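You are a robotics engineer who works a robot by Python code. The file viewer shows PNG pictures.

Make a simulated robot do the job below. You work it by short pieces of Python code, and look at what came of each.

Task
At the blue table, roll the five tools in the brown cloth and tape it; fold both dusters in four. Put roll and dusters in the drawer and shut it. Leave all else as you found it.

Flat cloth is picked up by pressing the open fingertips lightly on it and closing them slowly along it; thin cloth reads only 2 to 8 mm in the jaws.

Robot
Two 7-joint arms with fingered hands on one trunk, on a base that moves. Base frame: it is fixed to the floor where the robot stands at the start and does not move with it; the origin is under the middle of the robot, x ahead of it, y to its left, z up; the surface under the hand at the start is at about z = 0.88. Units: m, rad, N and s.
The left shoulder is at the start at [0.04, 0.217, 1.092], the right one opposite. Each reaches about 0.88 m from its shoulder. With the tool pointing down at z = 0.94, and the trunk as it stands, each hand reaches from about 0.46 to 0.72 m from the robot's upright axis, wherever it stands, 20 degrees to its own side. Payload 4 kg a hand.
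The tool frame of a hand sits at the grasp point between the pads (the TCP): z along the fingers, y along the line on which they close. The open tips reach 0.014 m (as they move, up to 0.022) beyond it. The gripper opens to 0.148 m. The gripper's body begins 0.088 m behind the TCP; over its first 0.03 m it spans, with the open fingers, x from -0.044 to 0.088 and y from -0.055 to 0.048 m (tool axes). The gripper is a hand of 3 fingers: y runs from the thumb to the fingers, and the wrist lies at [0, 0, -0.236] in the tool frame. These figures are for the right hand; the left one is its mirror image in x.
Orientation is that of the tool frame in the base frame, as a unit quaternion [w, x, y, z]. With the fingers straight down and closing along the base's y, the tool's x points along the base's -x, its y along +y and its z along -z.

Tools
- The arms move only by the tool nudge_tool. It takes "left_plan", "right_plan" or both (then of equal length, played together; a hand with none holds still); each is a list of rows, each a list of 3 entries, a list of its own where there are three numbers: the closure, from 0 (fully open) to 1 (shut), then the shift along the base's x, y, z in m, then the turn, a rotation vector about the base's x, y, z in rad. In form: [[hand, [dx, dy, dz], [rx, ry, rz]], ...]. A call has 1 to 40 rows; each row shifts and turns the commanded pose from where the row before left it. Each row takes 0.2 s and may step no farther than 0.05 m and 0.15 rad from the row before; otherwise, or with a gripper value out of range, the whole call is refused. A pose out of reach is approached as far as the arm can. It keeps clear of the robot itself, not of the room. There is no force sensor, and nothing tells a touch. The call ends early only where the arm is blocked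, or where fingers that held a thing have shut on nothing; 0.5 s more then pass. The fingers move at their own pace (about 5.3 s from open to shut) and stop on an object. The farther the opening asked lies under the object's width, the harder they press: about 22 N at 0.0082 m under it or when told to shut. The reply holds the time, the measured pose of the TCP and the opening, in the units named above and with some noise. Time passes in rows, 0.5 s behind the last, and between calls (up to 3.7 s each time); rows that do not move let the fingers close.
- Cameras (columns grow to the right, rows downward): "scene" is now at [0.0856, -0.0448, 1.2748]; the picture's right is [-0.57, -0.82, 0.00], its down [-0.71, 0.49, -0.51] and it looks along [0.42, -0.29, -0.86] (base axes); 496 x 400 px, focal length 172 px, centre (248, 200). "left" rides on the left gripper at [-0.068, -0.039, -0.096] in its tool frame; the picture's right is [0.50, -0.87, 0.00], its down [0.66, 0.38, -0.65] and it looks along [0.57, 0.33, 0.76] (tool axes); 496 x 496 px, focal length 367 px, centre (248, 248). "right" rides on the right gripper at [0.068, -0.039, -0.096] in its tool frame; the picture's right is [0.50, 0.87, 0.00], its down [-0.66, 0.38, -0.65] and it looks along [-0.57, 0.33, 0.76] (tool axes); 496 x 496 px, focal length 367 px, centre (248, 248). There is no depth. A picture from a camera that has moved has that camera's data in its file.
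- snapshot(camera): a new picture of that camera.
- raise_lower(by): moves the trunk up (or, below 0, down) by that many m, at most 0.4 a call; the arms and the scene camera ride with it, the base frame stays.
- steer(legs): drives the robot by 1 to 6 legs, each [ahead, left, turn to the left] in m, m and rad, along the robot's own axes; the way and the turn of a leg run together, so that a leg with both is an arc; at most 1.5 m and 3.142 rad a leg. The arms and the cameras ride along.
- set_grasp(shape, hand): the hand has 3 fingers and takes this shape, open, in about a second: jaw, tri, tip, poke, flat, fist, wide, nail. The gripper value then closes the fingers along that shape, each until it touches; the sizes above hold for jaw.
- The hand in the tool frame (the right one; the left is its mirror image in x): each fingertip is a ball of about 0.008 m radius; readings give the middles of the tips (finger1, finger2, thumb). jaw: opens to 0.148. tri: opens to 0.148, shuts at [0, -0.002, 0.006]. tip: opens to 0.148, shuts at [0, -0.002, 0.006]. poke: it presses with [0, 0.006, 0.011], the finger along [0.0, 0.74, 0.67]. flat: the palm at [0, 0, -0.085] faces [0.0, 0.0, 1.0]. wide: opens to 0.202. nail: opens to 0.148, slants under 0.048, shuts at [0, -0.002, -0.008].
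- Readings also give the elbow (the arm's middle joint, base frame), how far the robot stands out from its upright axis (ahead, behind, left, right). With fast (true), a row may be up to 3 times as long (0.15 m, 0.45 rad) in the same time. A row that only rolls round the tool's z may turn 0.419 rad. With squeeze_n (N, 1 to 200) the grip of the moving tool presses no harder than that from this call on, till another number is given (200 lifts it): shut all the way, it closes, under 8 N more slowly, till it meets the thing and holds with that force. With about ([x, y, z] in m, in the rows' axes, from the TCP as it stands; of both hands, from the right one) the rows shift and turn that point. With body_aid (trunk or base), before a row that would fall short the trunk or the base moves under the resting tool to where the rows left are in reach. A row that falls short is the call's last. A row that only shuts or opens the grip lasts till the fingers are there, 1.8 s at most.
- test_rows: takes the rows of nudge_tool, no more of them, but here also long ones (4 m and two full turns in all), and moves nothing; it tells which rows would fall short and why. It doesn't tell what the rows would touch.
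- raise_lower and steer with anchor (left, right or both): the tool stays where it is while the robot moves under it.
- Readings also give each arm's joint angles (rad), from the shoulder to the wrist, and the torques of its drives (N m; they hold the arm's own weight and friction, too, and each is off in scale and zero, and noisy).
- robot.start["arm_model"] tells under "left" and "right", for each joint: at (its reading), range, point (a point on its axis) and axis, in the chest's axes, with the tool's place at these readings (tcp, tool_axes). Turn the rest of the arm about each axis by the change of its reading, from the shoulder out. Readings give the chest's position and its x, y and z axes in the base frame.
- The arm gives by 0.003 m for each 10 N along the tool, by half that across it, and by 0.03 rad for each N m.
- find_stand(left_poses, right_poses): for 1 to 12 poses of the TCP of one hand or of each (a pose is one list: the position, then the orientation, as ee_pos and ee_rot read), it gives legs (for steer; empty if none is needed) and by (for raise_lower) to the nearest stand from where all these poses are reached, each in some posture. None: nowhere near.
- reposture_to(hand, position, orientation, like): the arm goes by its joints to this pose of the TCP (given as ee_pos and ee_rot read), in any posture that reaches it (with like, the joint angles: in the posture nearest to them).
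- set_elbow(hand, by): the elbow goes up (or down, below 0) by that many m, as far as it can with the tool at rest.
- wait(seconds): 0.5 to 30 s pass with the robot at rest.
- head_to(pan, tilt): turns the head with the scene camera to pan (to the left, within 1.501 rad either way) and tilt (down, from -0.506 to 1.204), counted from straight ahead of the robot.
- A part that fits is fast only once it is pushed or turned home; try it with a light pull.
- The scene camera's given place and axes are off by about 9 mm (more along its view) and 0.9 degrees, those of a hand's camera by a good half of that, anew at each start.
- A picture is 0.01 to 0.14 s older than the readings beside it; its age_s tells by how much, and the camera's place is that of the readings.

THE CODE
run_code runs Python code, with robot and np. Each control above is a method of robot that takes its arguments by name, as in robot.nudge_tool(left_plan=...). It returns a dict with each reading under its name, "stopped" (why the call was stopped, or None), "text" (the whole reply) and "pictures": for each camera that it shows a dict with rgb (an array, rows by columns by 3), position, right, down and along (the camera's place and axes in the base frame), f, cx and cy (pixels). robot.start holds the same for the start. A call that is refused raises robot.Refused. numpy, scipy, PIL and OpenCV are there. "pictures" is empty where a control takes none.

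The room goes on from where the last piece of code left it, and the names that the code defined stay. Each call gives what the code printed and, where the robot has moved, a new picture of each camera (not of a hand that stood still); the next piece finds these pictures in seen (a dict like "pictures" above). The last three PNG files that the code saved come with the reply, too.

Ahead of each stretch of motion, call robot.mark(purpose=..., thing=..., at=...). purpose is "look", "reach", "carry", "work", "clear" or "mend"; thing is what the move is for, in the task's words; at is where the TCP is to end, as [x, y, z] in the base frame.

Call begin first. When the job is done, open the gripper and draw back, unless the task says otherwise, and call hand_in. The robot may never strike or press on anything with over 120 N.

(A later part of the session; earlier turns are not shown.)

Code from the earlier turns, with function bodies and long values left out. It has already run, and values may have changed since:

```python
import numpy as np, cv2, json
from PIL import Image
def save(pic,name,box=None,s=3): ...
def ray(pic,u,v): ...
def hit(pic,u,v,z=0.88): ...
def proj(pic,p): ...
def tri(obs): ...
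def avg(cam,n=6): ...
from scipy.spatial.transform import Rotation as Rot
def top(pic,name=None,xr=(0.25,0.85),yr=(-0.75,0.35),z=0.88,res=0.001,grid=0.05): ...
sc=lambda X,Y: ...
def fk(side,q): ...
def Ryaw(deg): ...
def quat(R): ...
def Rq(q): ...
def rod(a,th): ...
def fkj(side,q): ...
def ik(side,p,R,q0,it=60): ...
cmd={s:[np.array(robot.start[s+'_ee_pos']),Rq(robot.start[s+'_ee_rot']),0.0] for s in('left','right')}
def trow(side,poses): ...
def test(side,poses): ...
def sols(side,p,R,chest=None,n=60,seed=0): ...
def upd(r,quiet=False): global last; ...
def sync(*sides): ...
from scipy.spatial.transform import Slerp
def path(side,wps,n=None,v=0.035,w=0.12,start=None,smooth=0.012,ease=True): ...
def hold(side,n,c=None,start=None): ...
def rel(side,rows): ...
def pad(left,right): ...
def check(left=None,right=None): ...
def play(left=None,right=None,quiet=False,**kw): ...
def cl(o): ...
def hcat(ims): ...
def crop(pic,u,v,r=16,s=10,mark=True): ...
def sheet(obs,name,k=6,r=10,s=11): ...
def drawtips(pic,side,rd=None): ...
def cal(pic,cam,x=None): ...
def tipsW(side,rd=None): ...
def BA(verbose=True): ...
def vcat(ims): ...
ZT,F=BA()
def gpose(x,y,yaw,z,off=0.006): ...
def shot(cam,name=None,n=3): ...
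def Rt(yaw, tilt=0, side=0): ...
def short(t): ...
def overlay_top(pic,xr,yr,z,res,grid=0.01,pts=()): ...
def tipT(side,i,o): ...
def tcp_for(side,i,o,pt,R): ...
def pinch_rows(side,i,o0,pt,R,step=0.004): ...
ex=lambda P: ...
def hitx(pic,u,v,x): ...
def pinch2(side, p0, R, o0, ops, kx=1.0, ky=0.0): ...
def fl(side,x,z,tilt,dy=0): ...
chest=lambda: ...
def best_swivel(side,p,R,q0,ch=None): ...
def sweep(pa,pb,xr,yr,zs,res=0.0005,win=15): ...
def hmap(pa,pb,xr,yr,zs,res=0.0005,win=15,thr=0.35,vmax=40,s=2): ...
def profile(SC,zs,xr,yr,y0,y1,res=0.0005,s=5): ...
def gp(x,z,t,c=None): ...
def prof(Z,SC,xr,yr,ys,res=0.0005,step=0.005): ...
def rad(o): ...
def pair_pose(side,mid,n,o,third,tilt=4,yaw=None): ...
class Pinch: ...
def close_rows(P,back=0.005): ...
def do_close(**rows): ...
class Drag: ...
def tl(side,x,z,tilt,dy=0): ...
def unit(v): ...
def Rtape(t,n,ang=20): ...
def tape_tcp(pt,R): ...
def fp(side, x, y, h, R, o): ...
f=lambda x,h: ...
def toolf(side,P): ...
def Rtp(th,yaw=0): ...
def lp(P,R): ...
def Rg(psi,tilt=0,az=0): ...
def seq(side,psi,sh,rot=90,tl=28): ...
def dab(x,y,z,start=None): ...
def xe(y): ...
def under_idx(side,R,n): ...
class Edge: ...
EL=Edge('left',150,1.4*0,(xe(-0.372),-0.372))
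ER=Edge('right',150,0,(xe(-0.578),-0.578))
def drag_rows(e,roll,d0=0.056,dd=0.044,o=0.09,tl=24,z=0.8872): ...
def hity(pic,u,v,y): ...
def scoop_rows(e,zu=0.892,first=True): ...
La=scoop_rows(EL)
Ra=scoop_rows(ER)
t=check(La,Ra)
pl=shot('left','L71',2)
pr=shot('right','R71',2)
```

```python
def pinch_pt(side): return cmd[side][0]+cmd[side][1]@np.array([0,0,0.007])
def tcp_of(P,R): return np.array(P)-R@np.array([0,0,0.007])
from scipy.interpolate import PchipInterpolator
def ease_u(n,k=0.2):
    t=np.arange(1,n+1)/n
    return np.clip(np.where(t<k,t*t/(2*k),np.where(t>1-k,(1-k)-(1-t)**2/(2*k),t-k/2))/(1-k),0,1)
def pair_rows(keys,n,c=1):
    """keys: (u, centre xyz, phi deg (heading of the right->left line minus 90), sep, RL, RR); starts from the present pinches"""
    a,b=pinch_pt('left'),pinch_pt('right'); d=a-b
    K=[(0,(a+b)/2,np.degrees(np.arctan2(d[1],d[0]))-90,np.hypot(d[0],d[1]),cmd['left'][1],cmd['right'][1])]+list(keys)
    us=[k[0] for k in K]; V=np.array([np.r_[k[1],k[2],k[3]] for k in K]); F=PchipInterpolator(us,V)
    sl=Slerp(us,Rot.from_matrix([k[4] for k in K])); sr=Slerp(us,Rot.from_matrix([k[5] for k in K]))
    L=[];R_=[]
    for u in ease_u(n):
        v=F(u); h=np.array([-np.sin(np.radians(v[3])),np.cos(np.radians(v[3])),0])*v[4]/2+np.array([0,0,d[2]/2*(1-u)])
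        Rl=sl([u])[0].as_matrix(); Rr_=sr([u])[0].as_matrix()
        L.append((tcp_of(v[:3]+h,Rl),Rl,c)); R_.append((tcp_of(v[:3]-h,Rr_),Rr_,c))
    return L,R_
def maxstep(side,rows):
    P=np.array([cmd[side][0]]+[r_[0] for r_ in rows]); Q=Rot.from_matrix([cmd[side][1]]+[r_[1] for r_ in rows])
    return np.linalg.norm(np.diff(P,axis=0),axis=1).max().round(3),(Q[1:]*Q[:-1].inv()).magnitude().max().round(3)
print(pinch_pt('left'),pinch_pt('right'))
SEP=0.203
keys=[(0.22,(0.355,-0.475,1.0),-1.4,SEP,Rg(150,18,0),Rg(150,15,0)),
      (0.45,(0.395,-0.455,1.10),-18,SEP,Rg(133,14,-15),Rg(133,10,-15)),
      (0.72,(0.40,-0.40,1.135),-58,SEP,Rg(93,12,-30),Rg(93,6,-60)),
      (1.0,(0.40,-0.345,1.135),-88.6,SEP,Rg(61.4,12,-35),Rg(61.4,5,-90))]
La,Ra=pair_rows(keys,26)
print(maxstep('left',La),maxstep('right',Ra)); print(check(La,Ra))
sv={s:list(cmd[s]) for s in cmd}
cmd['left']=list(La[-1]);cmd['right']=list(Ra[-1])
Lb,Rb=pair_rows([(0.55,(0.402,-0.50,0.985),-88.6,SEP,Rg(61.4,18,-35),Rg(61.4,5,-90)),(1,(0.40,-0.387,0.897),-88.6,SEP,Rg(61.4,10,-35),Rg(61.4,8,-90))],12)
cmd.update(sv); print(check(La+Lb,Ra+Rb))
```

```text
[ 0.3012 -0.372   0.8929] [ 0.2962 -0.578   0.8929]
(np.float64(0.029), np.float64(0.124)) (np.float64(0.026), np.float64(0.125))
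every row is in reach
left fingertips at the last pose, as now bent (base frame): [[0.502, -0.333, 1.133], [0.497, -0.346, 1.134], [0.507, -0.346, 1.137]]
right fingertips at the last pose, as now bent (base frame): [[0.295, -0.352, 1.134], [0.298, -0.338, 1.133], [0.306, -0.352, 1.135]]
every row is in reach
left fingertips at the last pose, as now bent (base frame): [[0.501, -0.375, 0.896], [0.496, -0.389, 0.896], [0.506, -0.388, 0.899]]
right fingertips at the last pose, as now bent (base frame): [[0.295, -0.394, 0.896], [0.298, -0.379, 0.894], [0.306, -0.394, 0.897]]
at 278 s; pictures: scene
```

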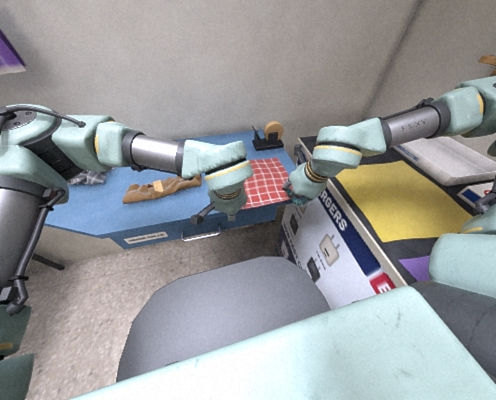

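```python
keys[-1]=(1.0,(0.40,-0.352,1.135),-91.4,SEP,Rg(58.6,12,-35),Rg(58.6,5,-90))
La,Ra=pair_rows(keys,26)
robot.mark(purpose='work',thing='red duster',at=[float(x) for x in Ra[-1][0]])
r=play(La,Ra)
pl=shot('left','L72',2); pr=shot('right','R72',2); ps=shot('scene','S72',3)
save(ps,'a.png',(100,20,380,260),3)
```

```text
t=284.5 stopped: None | base [-0.1217, -0.3285, -0.001] chest [-0.115, -0.3283, 1.0921]
  left [ 0.5017 -0.3547  1.1423] err mm [ 1.4 -1.1  0.5] rot [0.3 0.2 0.2] open 0.0 q [ 2.1  -0.19 -1.83  0.36 -1.78  2.14 -0.7 ]
     tips [[0.4984, -0.3499, 1.1348], [0.4981, -0.361, 1.1341], [0.5081, -0.3586, 1.1355]] tau [23.61, 3.26, 1.63, -3.49, -0.11, -0.35, -0.05]
  right [ 0.2981 -0.3497  1.1421] err mm [-0.4 -0.8  0.1] rot [-0.   0.1  0. ] open 0.0 q [ 2.45  0.16 -1.92  1.49 -1.38  1.96  1.05]
     tips [[0.2943, -0.3538, 1.1357], [0.2962, -0.3407, 1.1331], [0.3041, -0.3536, 1.1358]] tau [15.23, 3.03, 5.42, -5.27, 0.26, 0.13, 0.06]
at 287 s; pictures: scene, right, left, a.png
```

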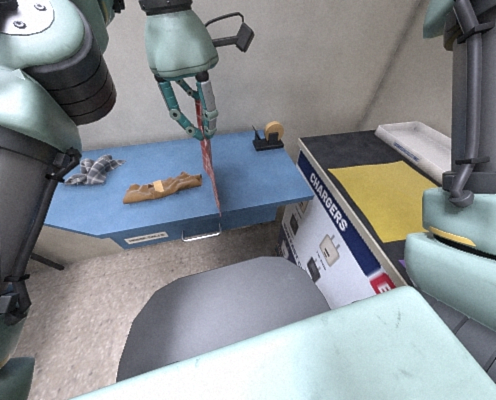

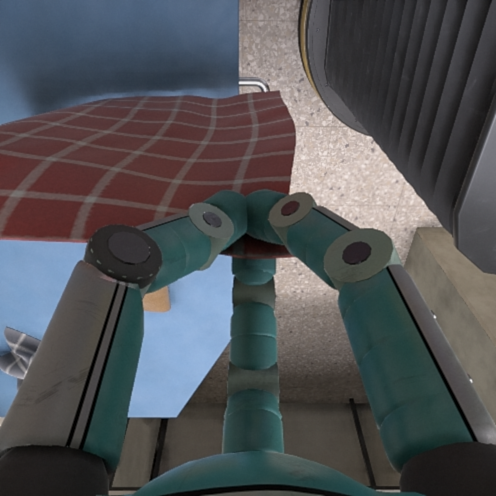

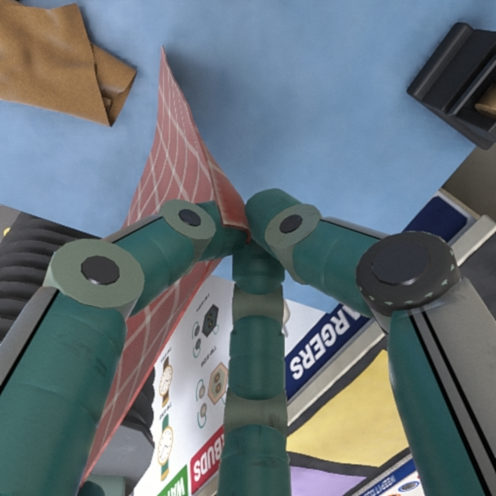

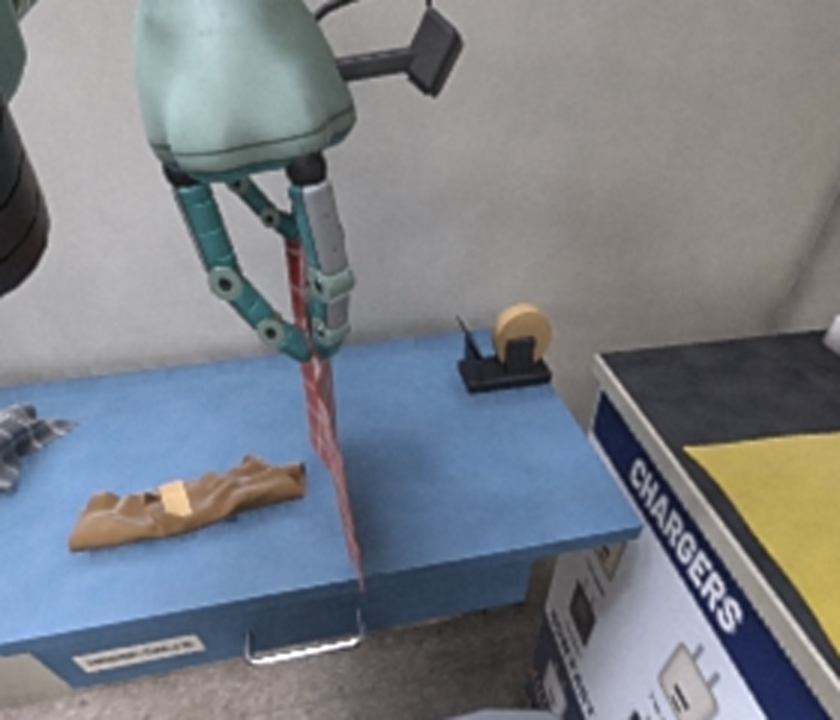

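```python
print(tri([(pr,280,91),(ps,100+363/3,20+592/3)])); print([hit(pr,280,91,z).round(3) for z in (0.895,0.905)],[hit(pl,163,46,z).round(3) for z in (0.895,0.905)])
keys=[(0.15,(0.3997,-0.372,1.117),-91.4,SEP,Rg(58.6,14,-35),Rg(58.6,5,-90)),(1.0,(0.3965,-0.505,0.987),-91.4,SEP,Rg(58.6,19,-35),Rg(58.6,5,-90))]
La,Ra=pair_rows(keys,12); print(check(La,Ra).split('\n')[0])
robot.mark(purpose='work',thing='red duster',at=[float(x) for x in Ra[-1][0]])
r=play(La,Ra)
pl=shot('left','L73',2); pr=shot('right','R73',2); ps=shot('scene','S73',3)
save(ps,'a.png',(150,80,330,250),5)
```

```text
(array([ 0.2681, -0.346 ,  0.9053]), [[0.2, -0.9], [-0.3, -0.0]])
[array([ 0.267, -0.343,  0.895]), array([ 0.268, -0.345,  0.905])] [array([ 0.515, -0.317,  0.895]), array([ 0.516, -0.317,  0.905])]
every row is in reach
t=295.2 stopped: None | base [-0.1217, -0.3285, -0.001] chest [-0.115, -0.3295, 1.0918]
  left [ 0.4967 -0.5064  0.9939] err mm [ 0.6 -0.2  0.3] rot [0.1 0.3 0.1] open 0.0 q [ 1.86 -0.31 -1.7   0.63 -1.83  1.62 -0.07]
     tips [[0.4939, -0.5028, 0.9861], [0.4939, -0.5133, 0.9859], [0.5027, -0.5106, 0.9892]] tau [24.23, 3.0, 2.54, -2.9, -0.24, -0.28, -0.03]
  right [ 0.2953 -0.5021  0.9935] err mm [ 0.3 -0.2 -0.5] rot [-0.   0.1  0. ] open 0.0 q [ 2.3   0.58 -2.08  2.02 -1.57  1.64  1.27]
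     tips [[0.2915, -0.5062, 0.9871], [0.2934, -0.4931, 0.9845], [0.3013, -0.506, 0.9872]] tau [14.52, -2.73, 6.56, -3.74, 0.28, 0.15, 0.06]
at 298 s; pictures: scene, right, left, a.png
```

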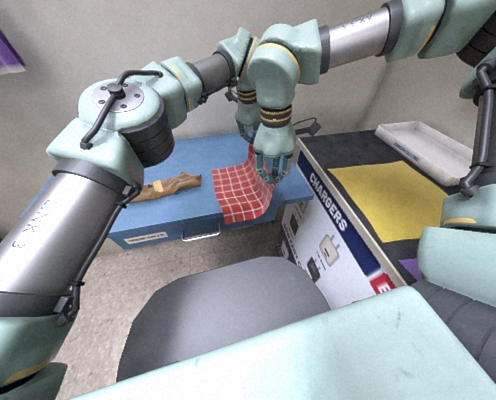

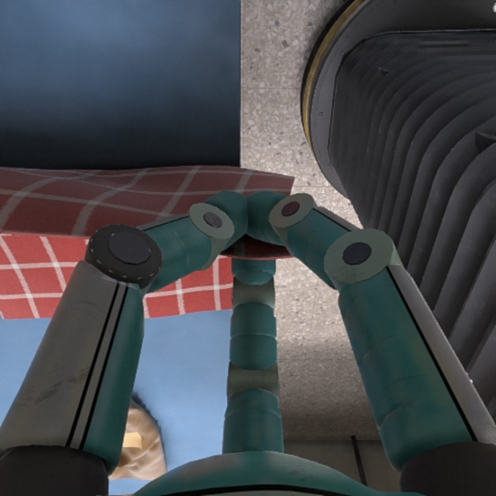

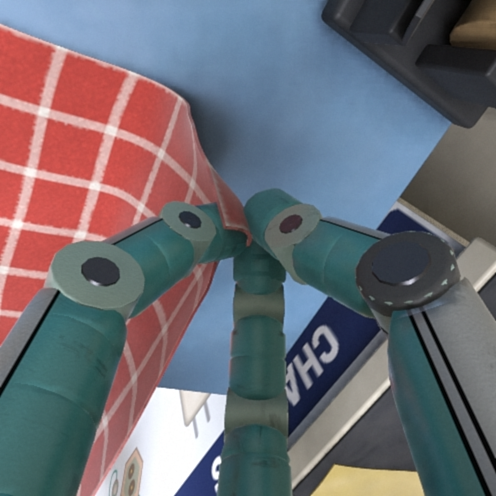

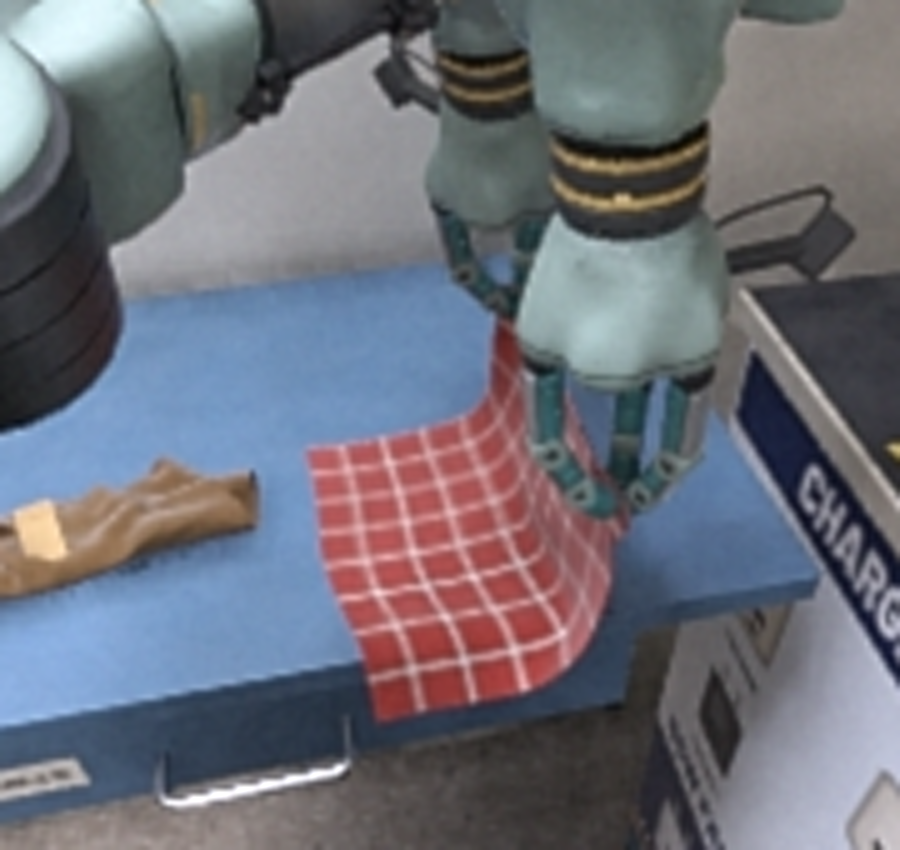

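```python
z=ZT+0.002
print('bottom edge R',[hit(pr,u,v,z).round(4) for u,v in [(0,318),(50,317),(150,317),(232,309)]])
print('scene',[hit(ps,150+u/5,80+v/5,z).round(4) for u,v in [(307,450),(322,565),(360,660),(379,722),(470,418)]])
print('far side L',[hit(pl,u,v,z).round(4) for u,v in [(0,25),(63,47),(135,73)]])
ims=[top(p,None,(0.24,0.56),(-0.56,-0.28),z=z,res=0.0006,grid=0.02) for p in (pl,pr,ps)]
Image.fromarray(hcat(ims)).save('a.png')
```

```text
bottom edge R [array([ 0.5104, -0.3467,  0.8814]), array([ 0.4672, -0.3469,  0.8814]), array([ 0.3816, -0.3447,  0.8814]), array([ 0.3107, -0.3526,  0.8814])]
scene [array([ 0.5085, -0.3464,  0.8814]), array([ 0.3875, -0.3418,  0.8814]), array([ 0.3036, -0.3535,  0.8814]), array([ 0.2574, -0.357 ,  0.8814]), array([ 0.5145, -0.4737,  0.8814])]
far side L [array([ 0.511 , -0.4088,  0.8814]), array([ 0.514 , -0.4335,  0.8814]), array([ 0.5175, -0.466 ,  0.8814])]
at 298 s; pictures: a.png
```

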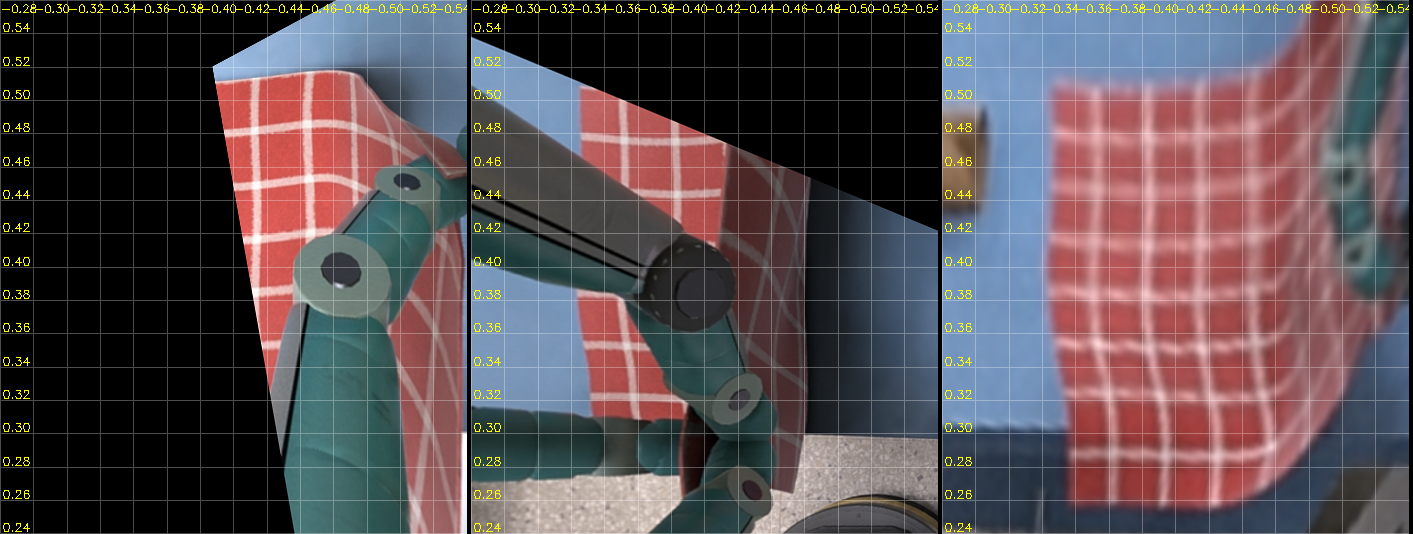

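```python
keys=[(0.5,(0.390,-0.44,0.948),-90.5,SEP,Rg(59,18,-55),Rg(59,7,-90)),(1.0,(0.384,-0.376,0.899),-88.5,SEP,Rg(60,18,-75),Rg(60,8,-90))]
La,Ra=pair_rows(keys,12); print(check(La,Ra).split('\n')[0])
robot.mark(purpose='work',thing='red duster',at=[float(x) for x in Ra[-1][0]])
r=play(La,Ra)
pl=shot('left','L74',2); pr=shot('right','R74',2); ps=shot('scene','S74',3)
save(ps,'a.png',(150,80,330,250),5)
Image.fromarray(hcat([cv2.resize(p['rgb'],None,fx=1.7,fy=1.7) for p in (pl,pr)])).save('b.png')
```

```text
every row is in reach
t=306.0 stopped: None | base [-0.1217, -0.3285, -0.001] chest [-0.1146, -0.328, 1.0919]
  left [ 0.4853 -0.3719  0.9059] err mm [ 0.4 -0.6  0.2] rot [ 0.1  0.3 -0.1] open 0.0 q [ 1.69  0.15 -1.65  1.14 -1.78  1.5   0.01]
     tips [[0.481, -0.3691, 0.8984], [0.481, -0.3796, 0.8994], [0.4908, -0.3768, 0.8998]] tau [25.07, -0.98, 3.97, -1.49, 0.04, -0.17, 0.05]
  right [ 0.2824 -0.3782  0.9056] err mm [-0.1 -0.5 -0.3] rot [-0.2 -0.1  0. ] open 0.0 q [ 2.08  0.21 -2.02  1.97 -1.64  1.48  1.65]
     tips [[0.2784, -0.3809, 0.8992], [0.2803, -0.3698, 0.8961], [0.2884, -0.3822, 0.8995]] tau [16.74, 1.72, 6.13, -2.39, 0.01, 0.11, 0.04]
at 306 s; pictures: scene, right, left, a.png, b.png
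```

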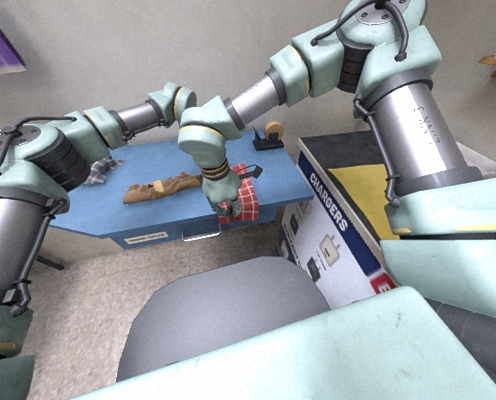

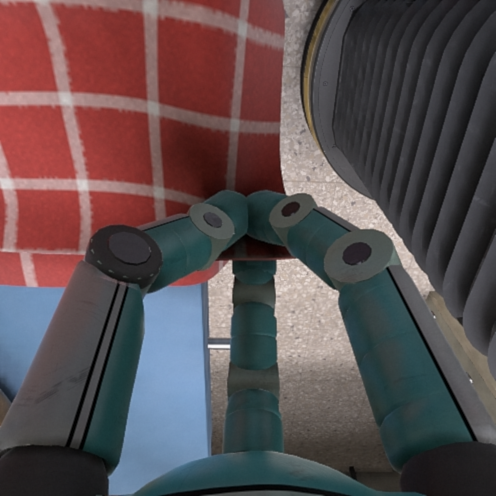

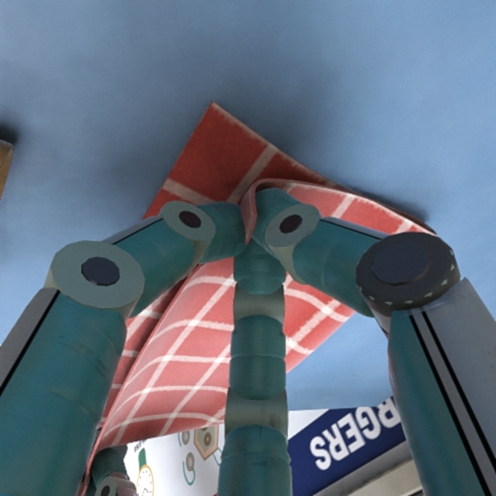

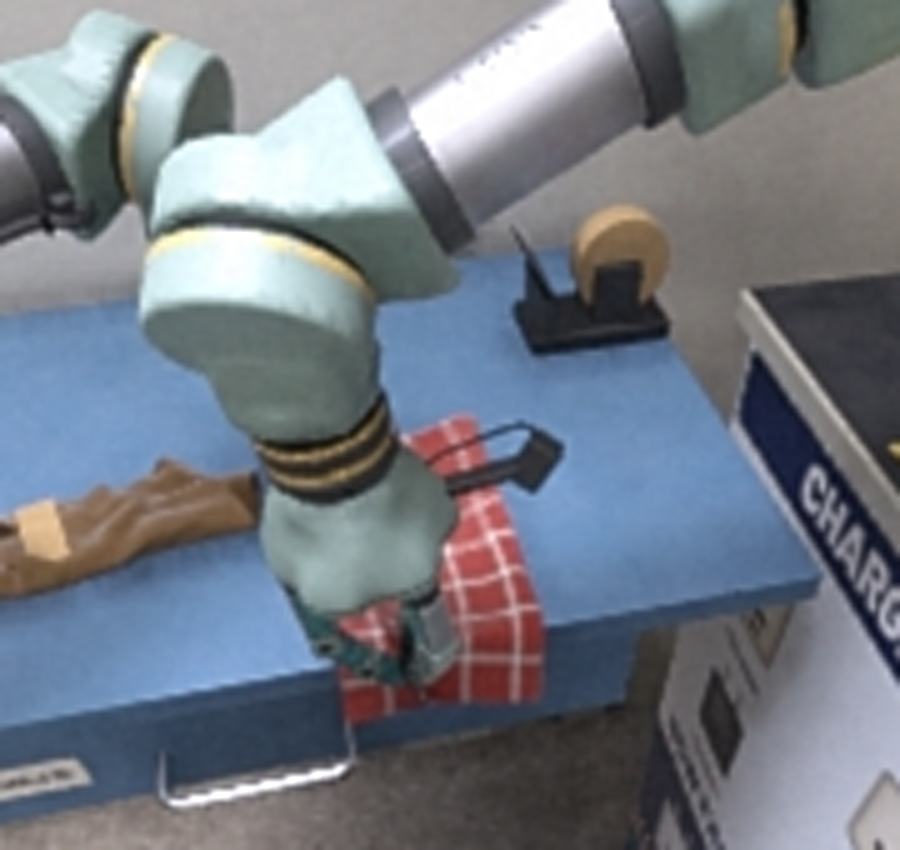

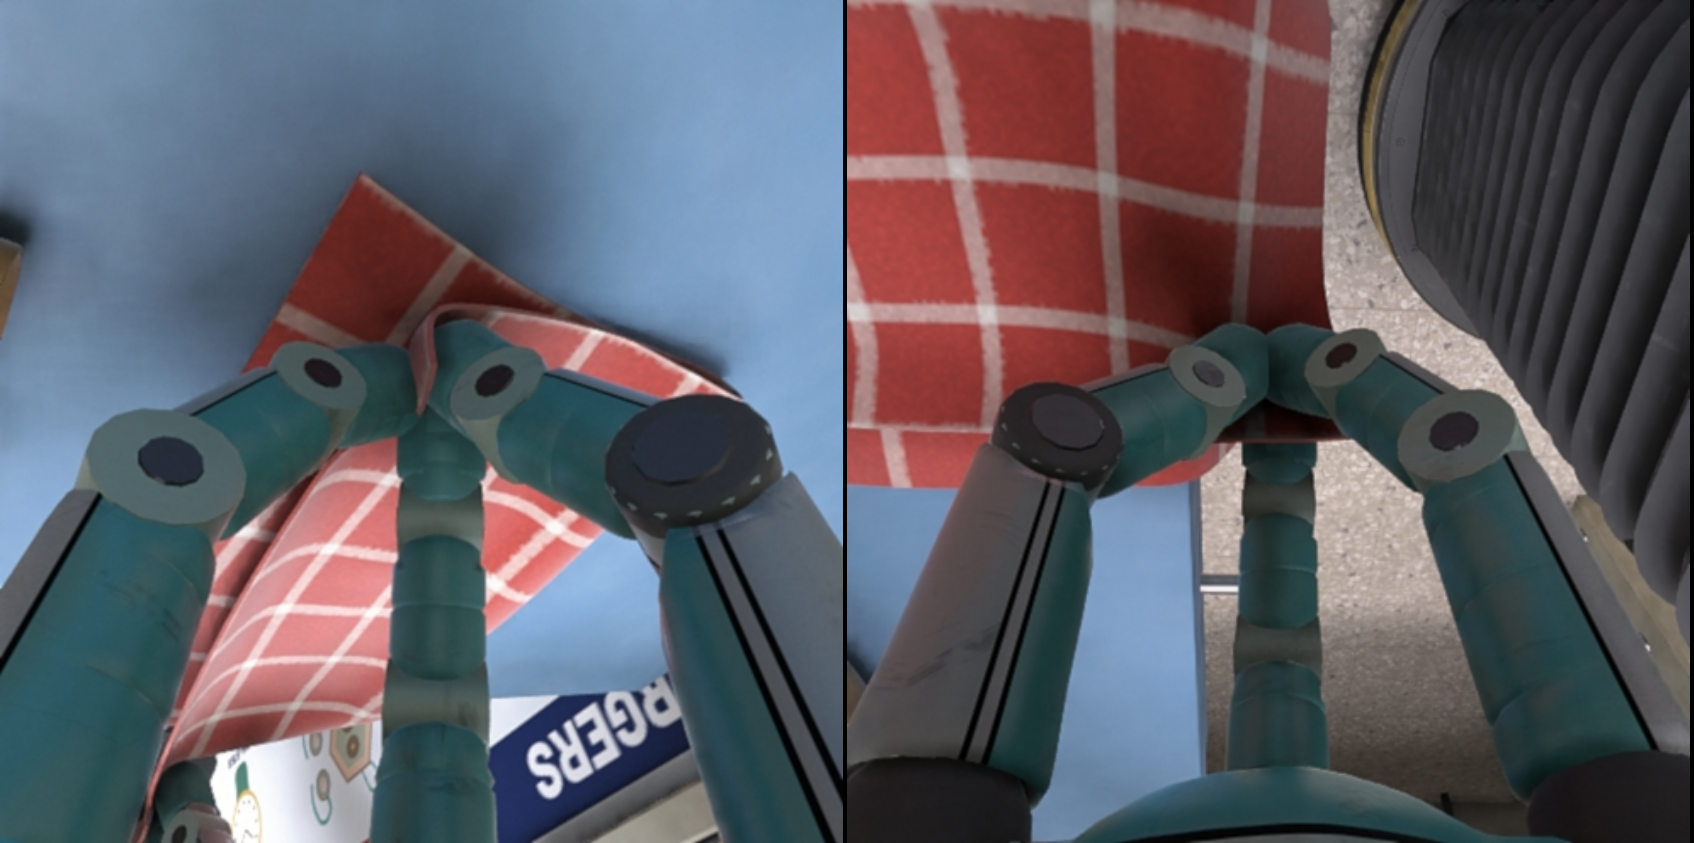

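```python
z=ZT+0.002
print('far bottom corner',hit(pl,213,101,z).round(4),hit(pl,166,180,z).round(4),hit(pl,272,147,z).round(4))
print('bottom hem R',[hit(pr,u,v,z).round(4) for u,v in [(0,285),(75,287),(190,286)]])
print('top hem R',[hit(pr,u,v,ZT+0.012).round(4) for u,v in [(0,251),(85,251)]])
ims=[top(p,None,(0.24,0.56),(-0.52,-0.28),z=z+0.002,res=0.0005,grid=0.02) for p in (pl,pr,ps)]
Image.fromarray(hcat(ims)).save('a.png')
```

```text
far bottom corner [ 0.5135 -0.3502  0.8814] [ 0.4835 -0.3474  0.8814] [ 0.5076 -0.3763  0.8814]
bottom hem R [array([ 0.3995, -0.3361,  0.8814]), array([ 0.3643, -0.335 ,  0.8814]), array([ 0.3094, -0.3357,  0.8814])]
top hem R [array([ 0.3847, -0.3619,  0.8914]), array([ 0.3496, -0.362 ,  0.8914])]
at 306 s; pictures: a.png
```

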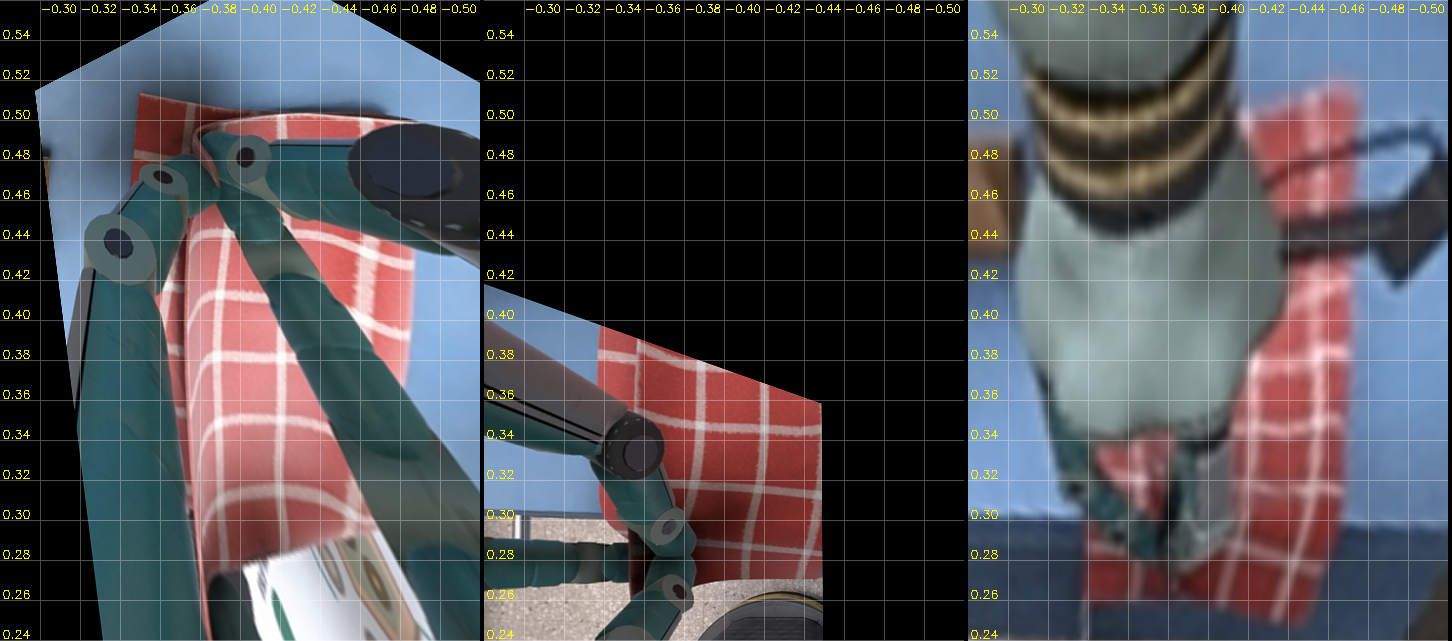

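```python
RLt=Rg(60,28,-85); RRt=cmd['right'][1]
a=pinch_pt('left'); b=pinch_pt('right'); print(a,b)
a1=np.array([a[0]+0.003,a[1]-0.001,0.8905]); a2=a1+[0.015,0.007,0]
b1=b+[0.003,0,0.006]; b2=b1+[0.015,0.004,0.004]; b3=b2+[0,0.020,-0.002]
La=path('left',[(tcp_of(a1,RLt),RLt,1)],n=4); Ra=path('right',[(tcp_of(b1,RRt),RRt,1)],n=4)
La+=path('left',[(tcp_of(a2,RLt),RLt,1)],n=4,start=La[-1]); Ra+=path('right',[(tcp_of(b2,RRt),RRt,1)],n=4,start=Ra[-1])
Ra+=path('right',[(tcp_of(b3,RRt),RRt,1)],n=4,start=Ra[-1])
print(check(La,Ra))
robot.mark(purpose='work',thing='red duster',at=[float(x) for x in Ra[-1][0]])
r=play(La,Ra)
pl=shot('left','L75',2); pr=shot('right','R75',2); ps=shot('scene','S75',3)
Image.fromarray(hcat([cv2.resize(p['rgb'],None,fx=1.7,fy=1.7) for p in (pl,pr)])).save('b.png')
ims=[top(p,None,(0.24,0.56),(-0.52,-0.28),z=z+0.002,res=0.0005,grid=0.02) for p in (pl,pr,ps)]
Image.fromarray(hcat(ims)).save('a.png')
```

```text
[ 0.4855 -0.3733  0.899 ] [ 0.2825 -0.3787  0.899 ]
every row is in reach
left fingertips at the last pose, as now bent (base frame): [[0.498, -0.363, 0.889], [0.499, -0.373, 0.892], [0.509, -0.371, 0.892]]
right fingertips at the last pose, as now bent (base frame): [[0.297, -0.358, 0.907], [0.298, -0.346, 0.905], [0.307, -0.359, 0.907]]
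t=308.7 stopped: None | base [-0.1217, -0.3285, -0.001] chest [-0.1145, -0.3276, 1.0919]
  left [ 0.5035 -0.364   0.8971] err mm [0.3 0.1 0.4] rot [-0.1  0.2 -0. ] open 0.0 q [ 1.59  0.21 -1.55  1.06 -1.68  1.44 -0.13]
     tips [[0.499, -0.3626, 0.8893], [0.4989, -0.3727, 0.8923], [0.5093, -0.3697, 0.8929]] tau [26.16, 0.4, 4.4, -1.52, 0.11, -0.29, -0.07]
  right [ 0.3009 -0.3547  0.9142] err mm [ 0.4 -1.   0.3] rot [-0.3 -0.1  0. ] open 0.0 q [ 2.07  0.15 -2.01  1.85 -1.61  1.51  1.57]
     tips [[0.2969, -0.3574, 0.9078], [0.2988, -0.3463, 0.9047], [0.307, -0.3588, 0.9081]] tau [16.57, 1.25, 6.9, -3.23, 0.28, 0.1, 0.07]
at 309 s; pictures: scene, right, left, b.png, a.png
```

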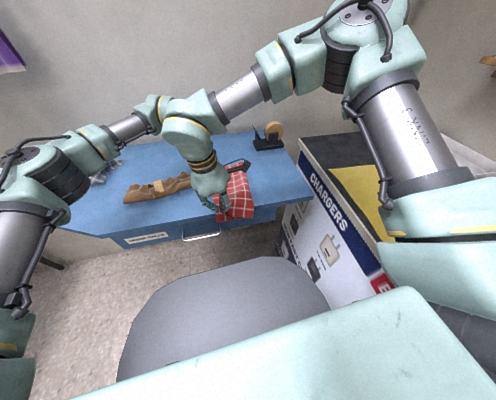

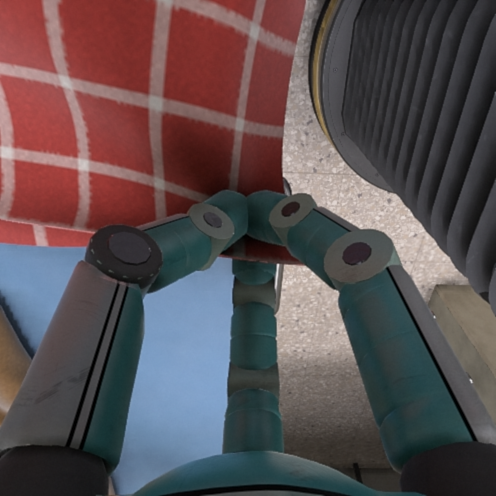

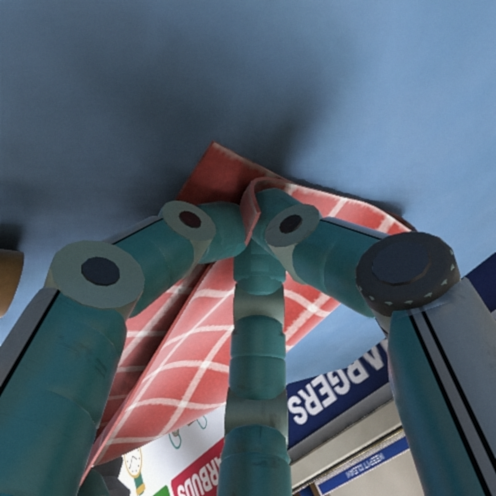

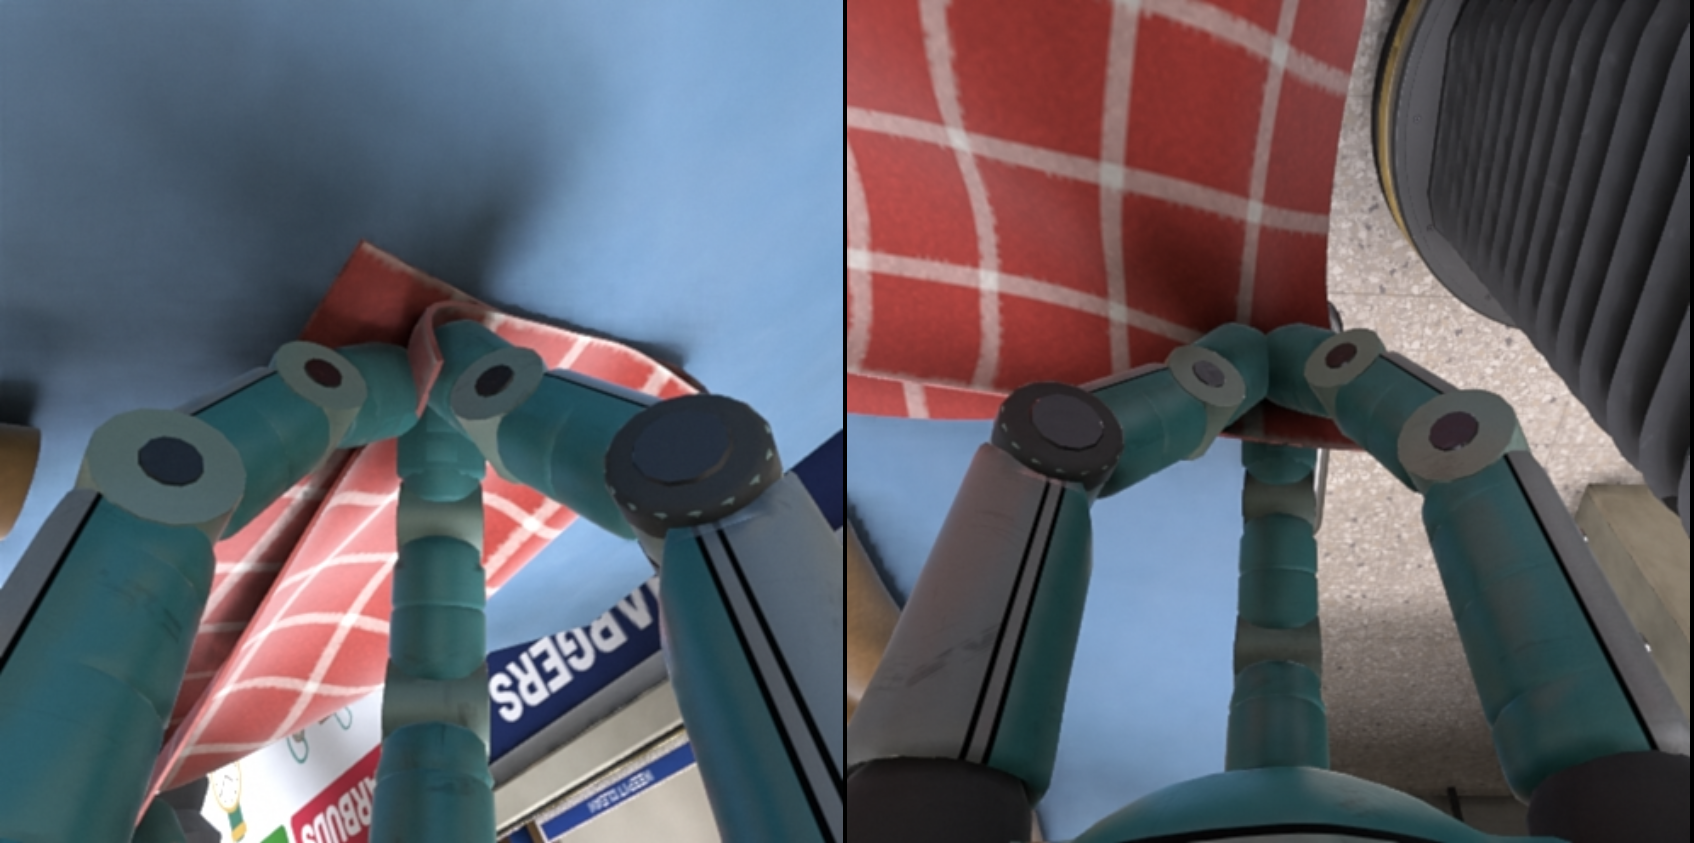

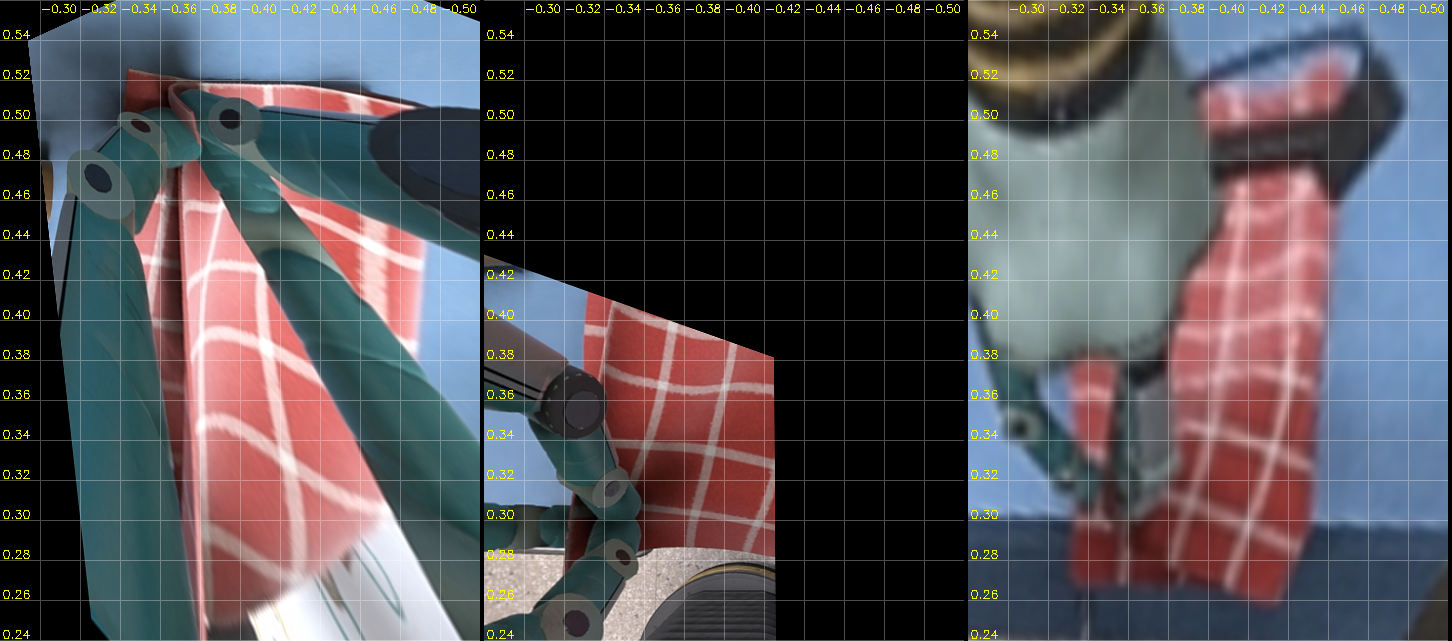

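```python
def release_rows(side,az,dz=0.003,shift=(0,0,0),o1=0.045,n=6,up=0.035,zmin=0.894):
    p,R,_=cmd[side]; nn=np.array([np.cos(np.radians(az)),np.sin(np.radians(az)),0]); i=under_idx(side,R,nn)
    t0=tipT(side,i,0); M0=p+R@np.array([-t0[0]/2,-t0[1]/2,0.006])+np.array(shift)
    rows=[]
    for k in range(1,n+1):
        o=o1*k/n; t=tipT(side,i,o); q=M0+[0,0,dz*min(1,k/2)]-R@np.array([-t[0]/2,-t[1]/2,0.006])
        uz=(q+R@t)[2]
        if uz<zmin: q=q+[0,0,zmin-uz]
        rows.append((q,R,cl(max(o,0.016))))
    rows+=path(side,[(rows[-1][0]+[0,0,up]-nn*0.008,R,cl(o1+0.01))],n=4,start=rows[-1])
    return rows
b=pinch_pt('right')
Ra=path('right',[(tcp_of(b+[0,0.003,-0.011],RRt),RRt,1)],n=2); La=hold('left',2)
sv=list(cmd['right']); cmd['right']=list(Ra[-1]); Ra+=release_rows('right',-90,dz=0.0); cmd['right']=sv
La+=release_rows('left',-90,dz=0.003)
robot.mark(purpose='clear',thing='red duster',at=[float(x) for x in Ra[-1][0]])
r=play(La,Ra)
pl=shot('left','L76',2); pr=shot('right','R76',2); ps=shot('scene','S76',3)
Image.fromarray(hcat([cv2.resize(p['rgb'],None,fx=1.7,fy=1.7) for p in (pl,pr)])).save('b.png')
ims=[top(p,None,(0.24,0.56),(-0.52,-0.28),z=z+0.002,res=0.0005,grid=0.02) for p in (pl,pr,ps)]
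Image.fromarray(hcat(ims)).save('a.png')
```

```text
t=311.9 stopped: None | base [-0.1217, -0.3285, -0.001] chest [-0.1145, -0.3273, 1.0919]
  left [ 0.5037 -0.3458  0.9493] err mm [0.4 0.3 0.7] rot [-0.1  0.2  0.1] open 0.0558 q [ 1.68  0.25 -1.54  1.07 -1.65  1.52 -0.17]
     tips [[0.5049, -0.3175, 0.9265], [0.4736, -0.3639, 0.9506], [0.5342, -0.3639, 0.9527]] tau [27.1, -0.86, 4.42, -1.62, 0.3, -0.07, -0.04]
  right [ 0.3009 -0.3316  0.9388] err mm [ 0.4 -0.1 -0.4] rot [-0.3 -0.1  0. ] open 0.0547 q [ 2.11  0.1  -1.97  1.78 -1.56  1.57  1.53]
     tips [[0.2697, -0.35, 0.9357], [0.3016, -0.2978, 0.9281], [0.331, -0.3504, 0.9354]] tau [17.37, 2.89, 6.5, -3.23, 0.07, 0.2, 0.04]
at 312 s; pictures: scene, right, left, b.png, a.png
```

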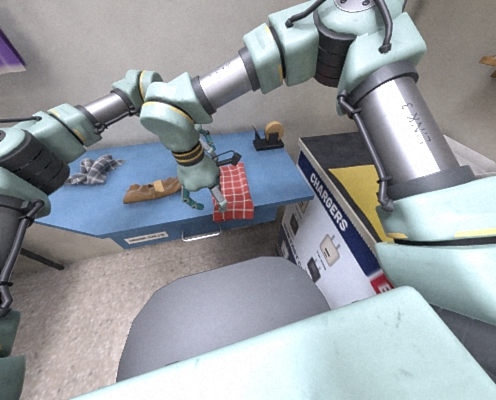

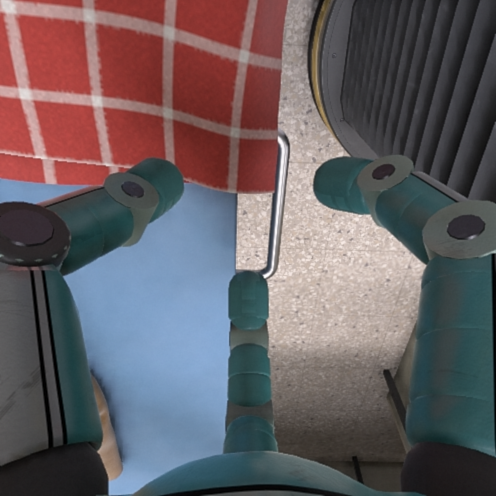

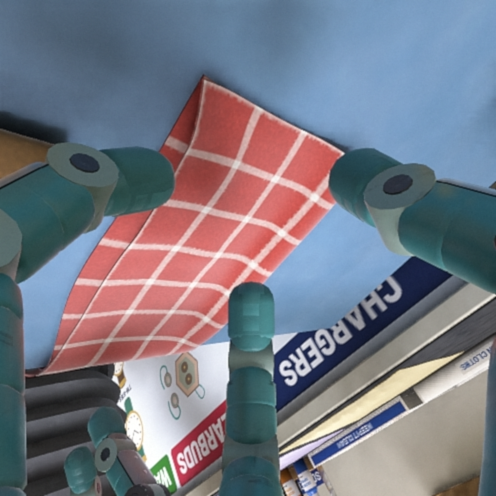

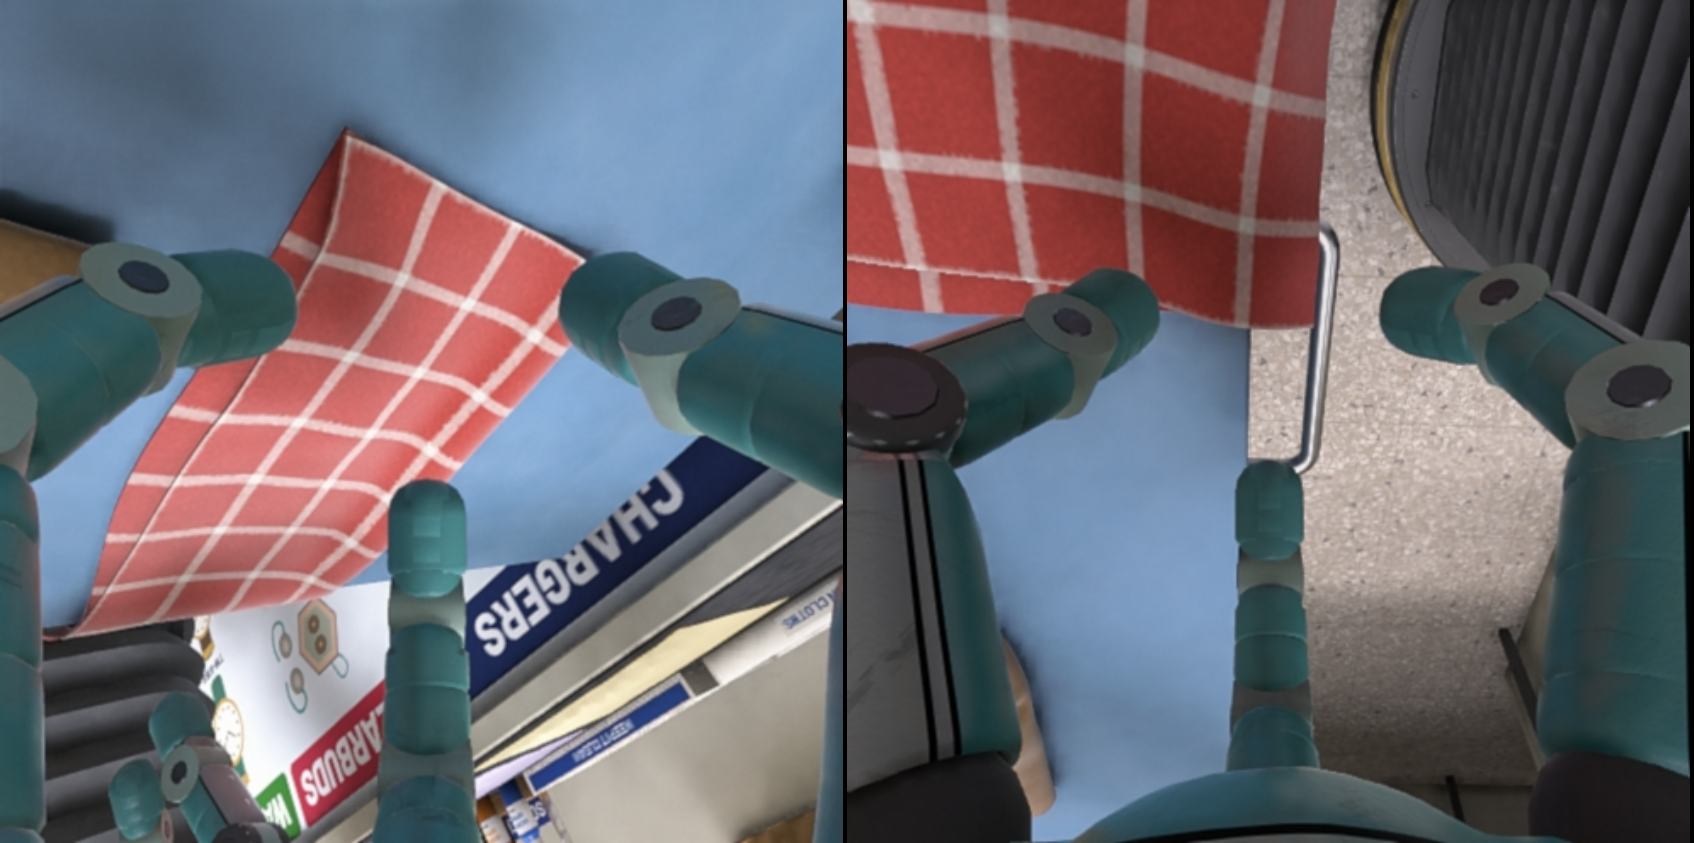

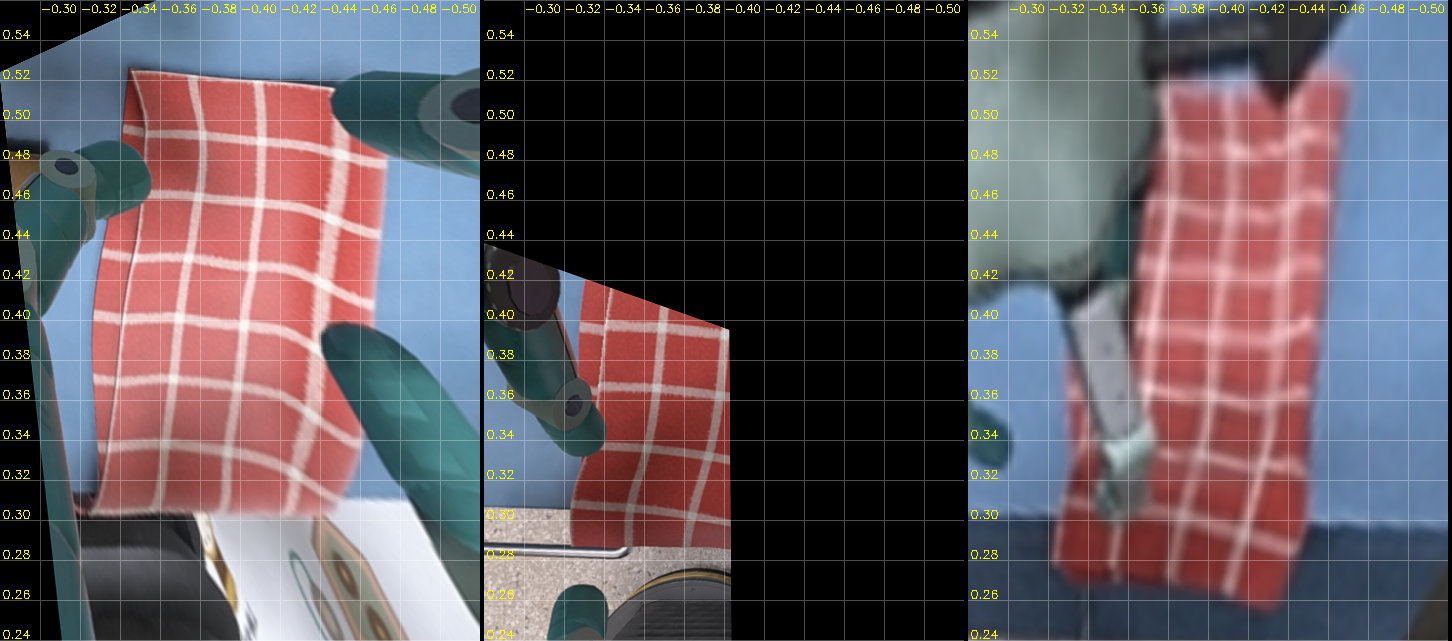

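```python
ER=Edge('right',28,-2,(xe(-0.424)+0.001,-0.424)); EL=Edge('left',148,-2,(xe(-0.27),-0.262))
gr=ER.U(-0.052,0.872,0.09,24)
gl=EL.U(-0.05,0.895,0.08,22)
Ra=path('right',[((0.29,-0.40,0.945),Rg(42,16,-25),cl(0.09)),gr],n=11,smooth=0.02)
La=hold('left',2)+path('left',[((0.44,-0.27,0.975),Rg(85,20,-60),cl(0.08)),((0.33,-0.255,0.955),Rg(125,20,-15),cl(0.08)),gl],smooth=0.02,n=16)
print(maxstep('left',La),maxstep('right',Ra),check(La,Ra),ER.tips(gr))
```

```text
(np.float64(0.027), np.float64(0.122)) (np.float64(0.014), np.float64(0.085)) every row is in reach
left fingertips at the last pose, as now bent (base frame): [[0.267, -0.26, 0.9], [0.314, -0.293, 0.92], [0.317, -0.232, 0.92]]
right fingertips at the last pose, as now bent (base frame): [[0.266, -0.423, 0.879], [0.316, -0.395, 0.9], [0.314, -0.455, 0.9]] [[-0.052   0.872 ]
 [ 0.0206  0.9043]
 [ 0.0206  0.9043]]
at 312 s; pictures: scene
```

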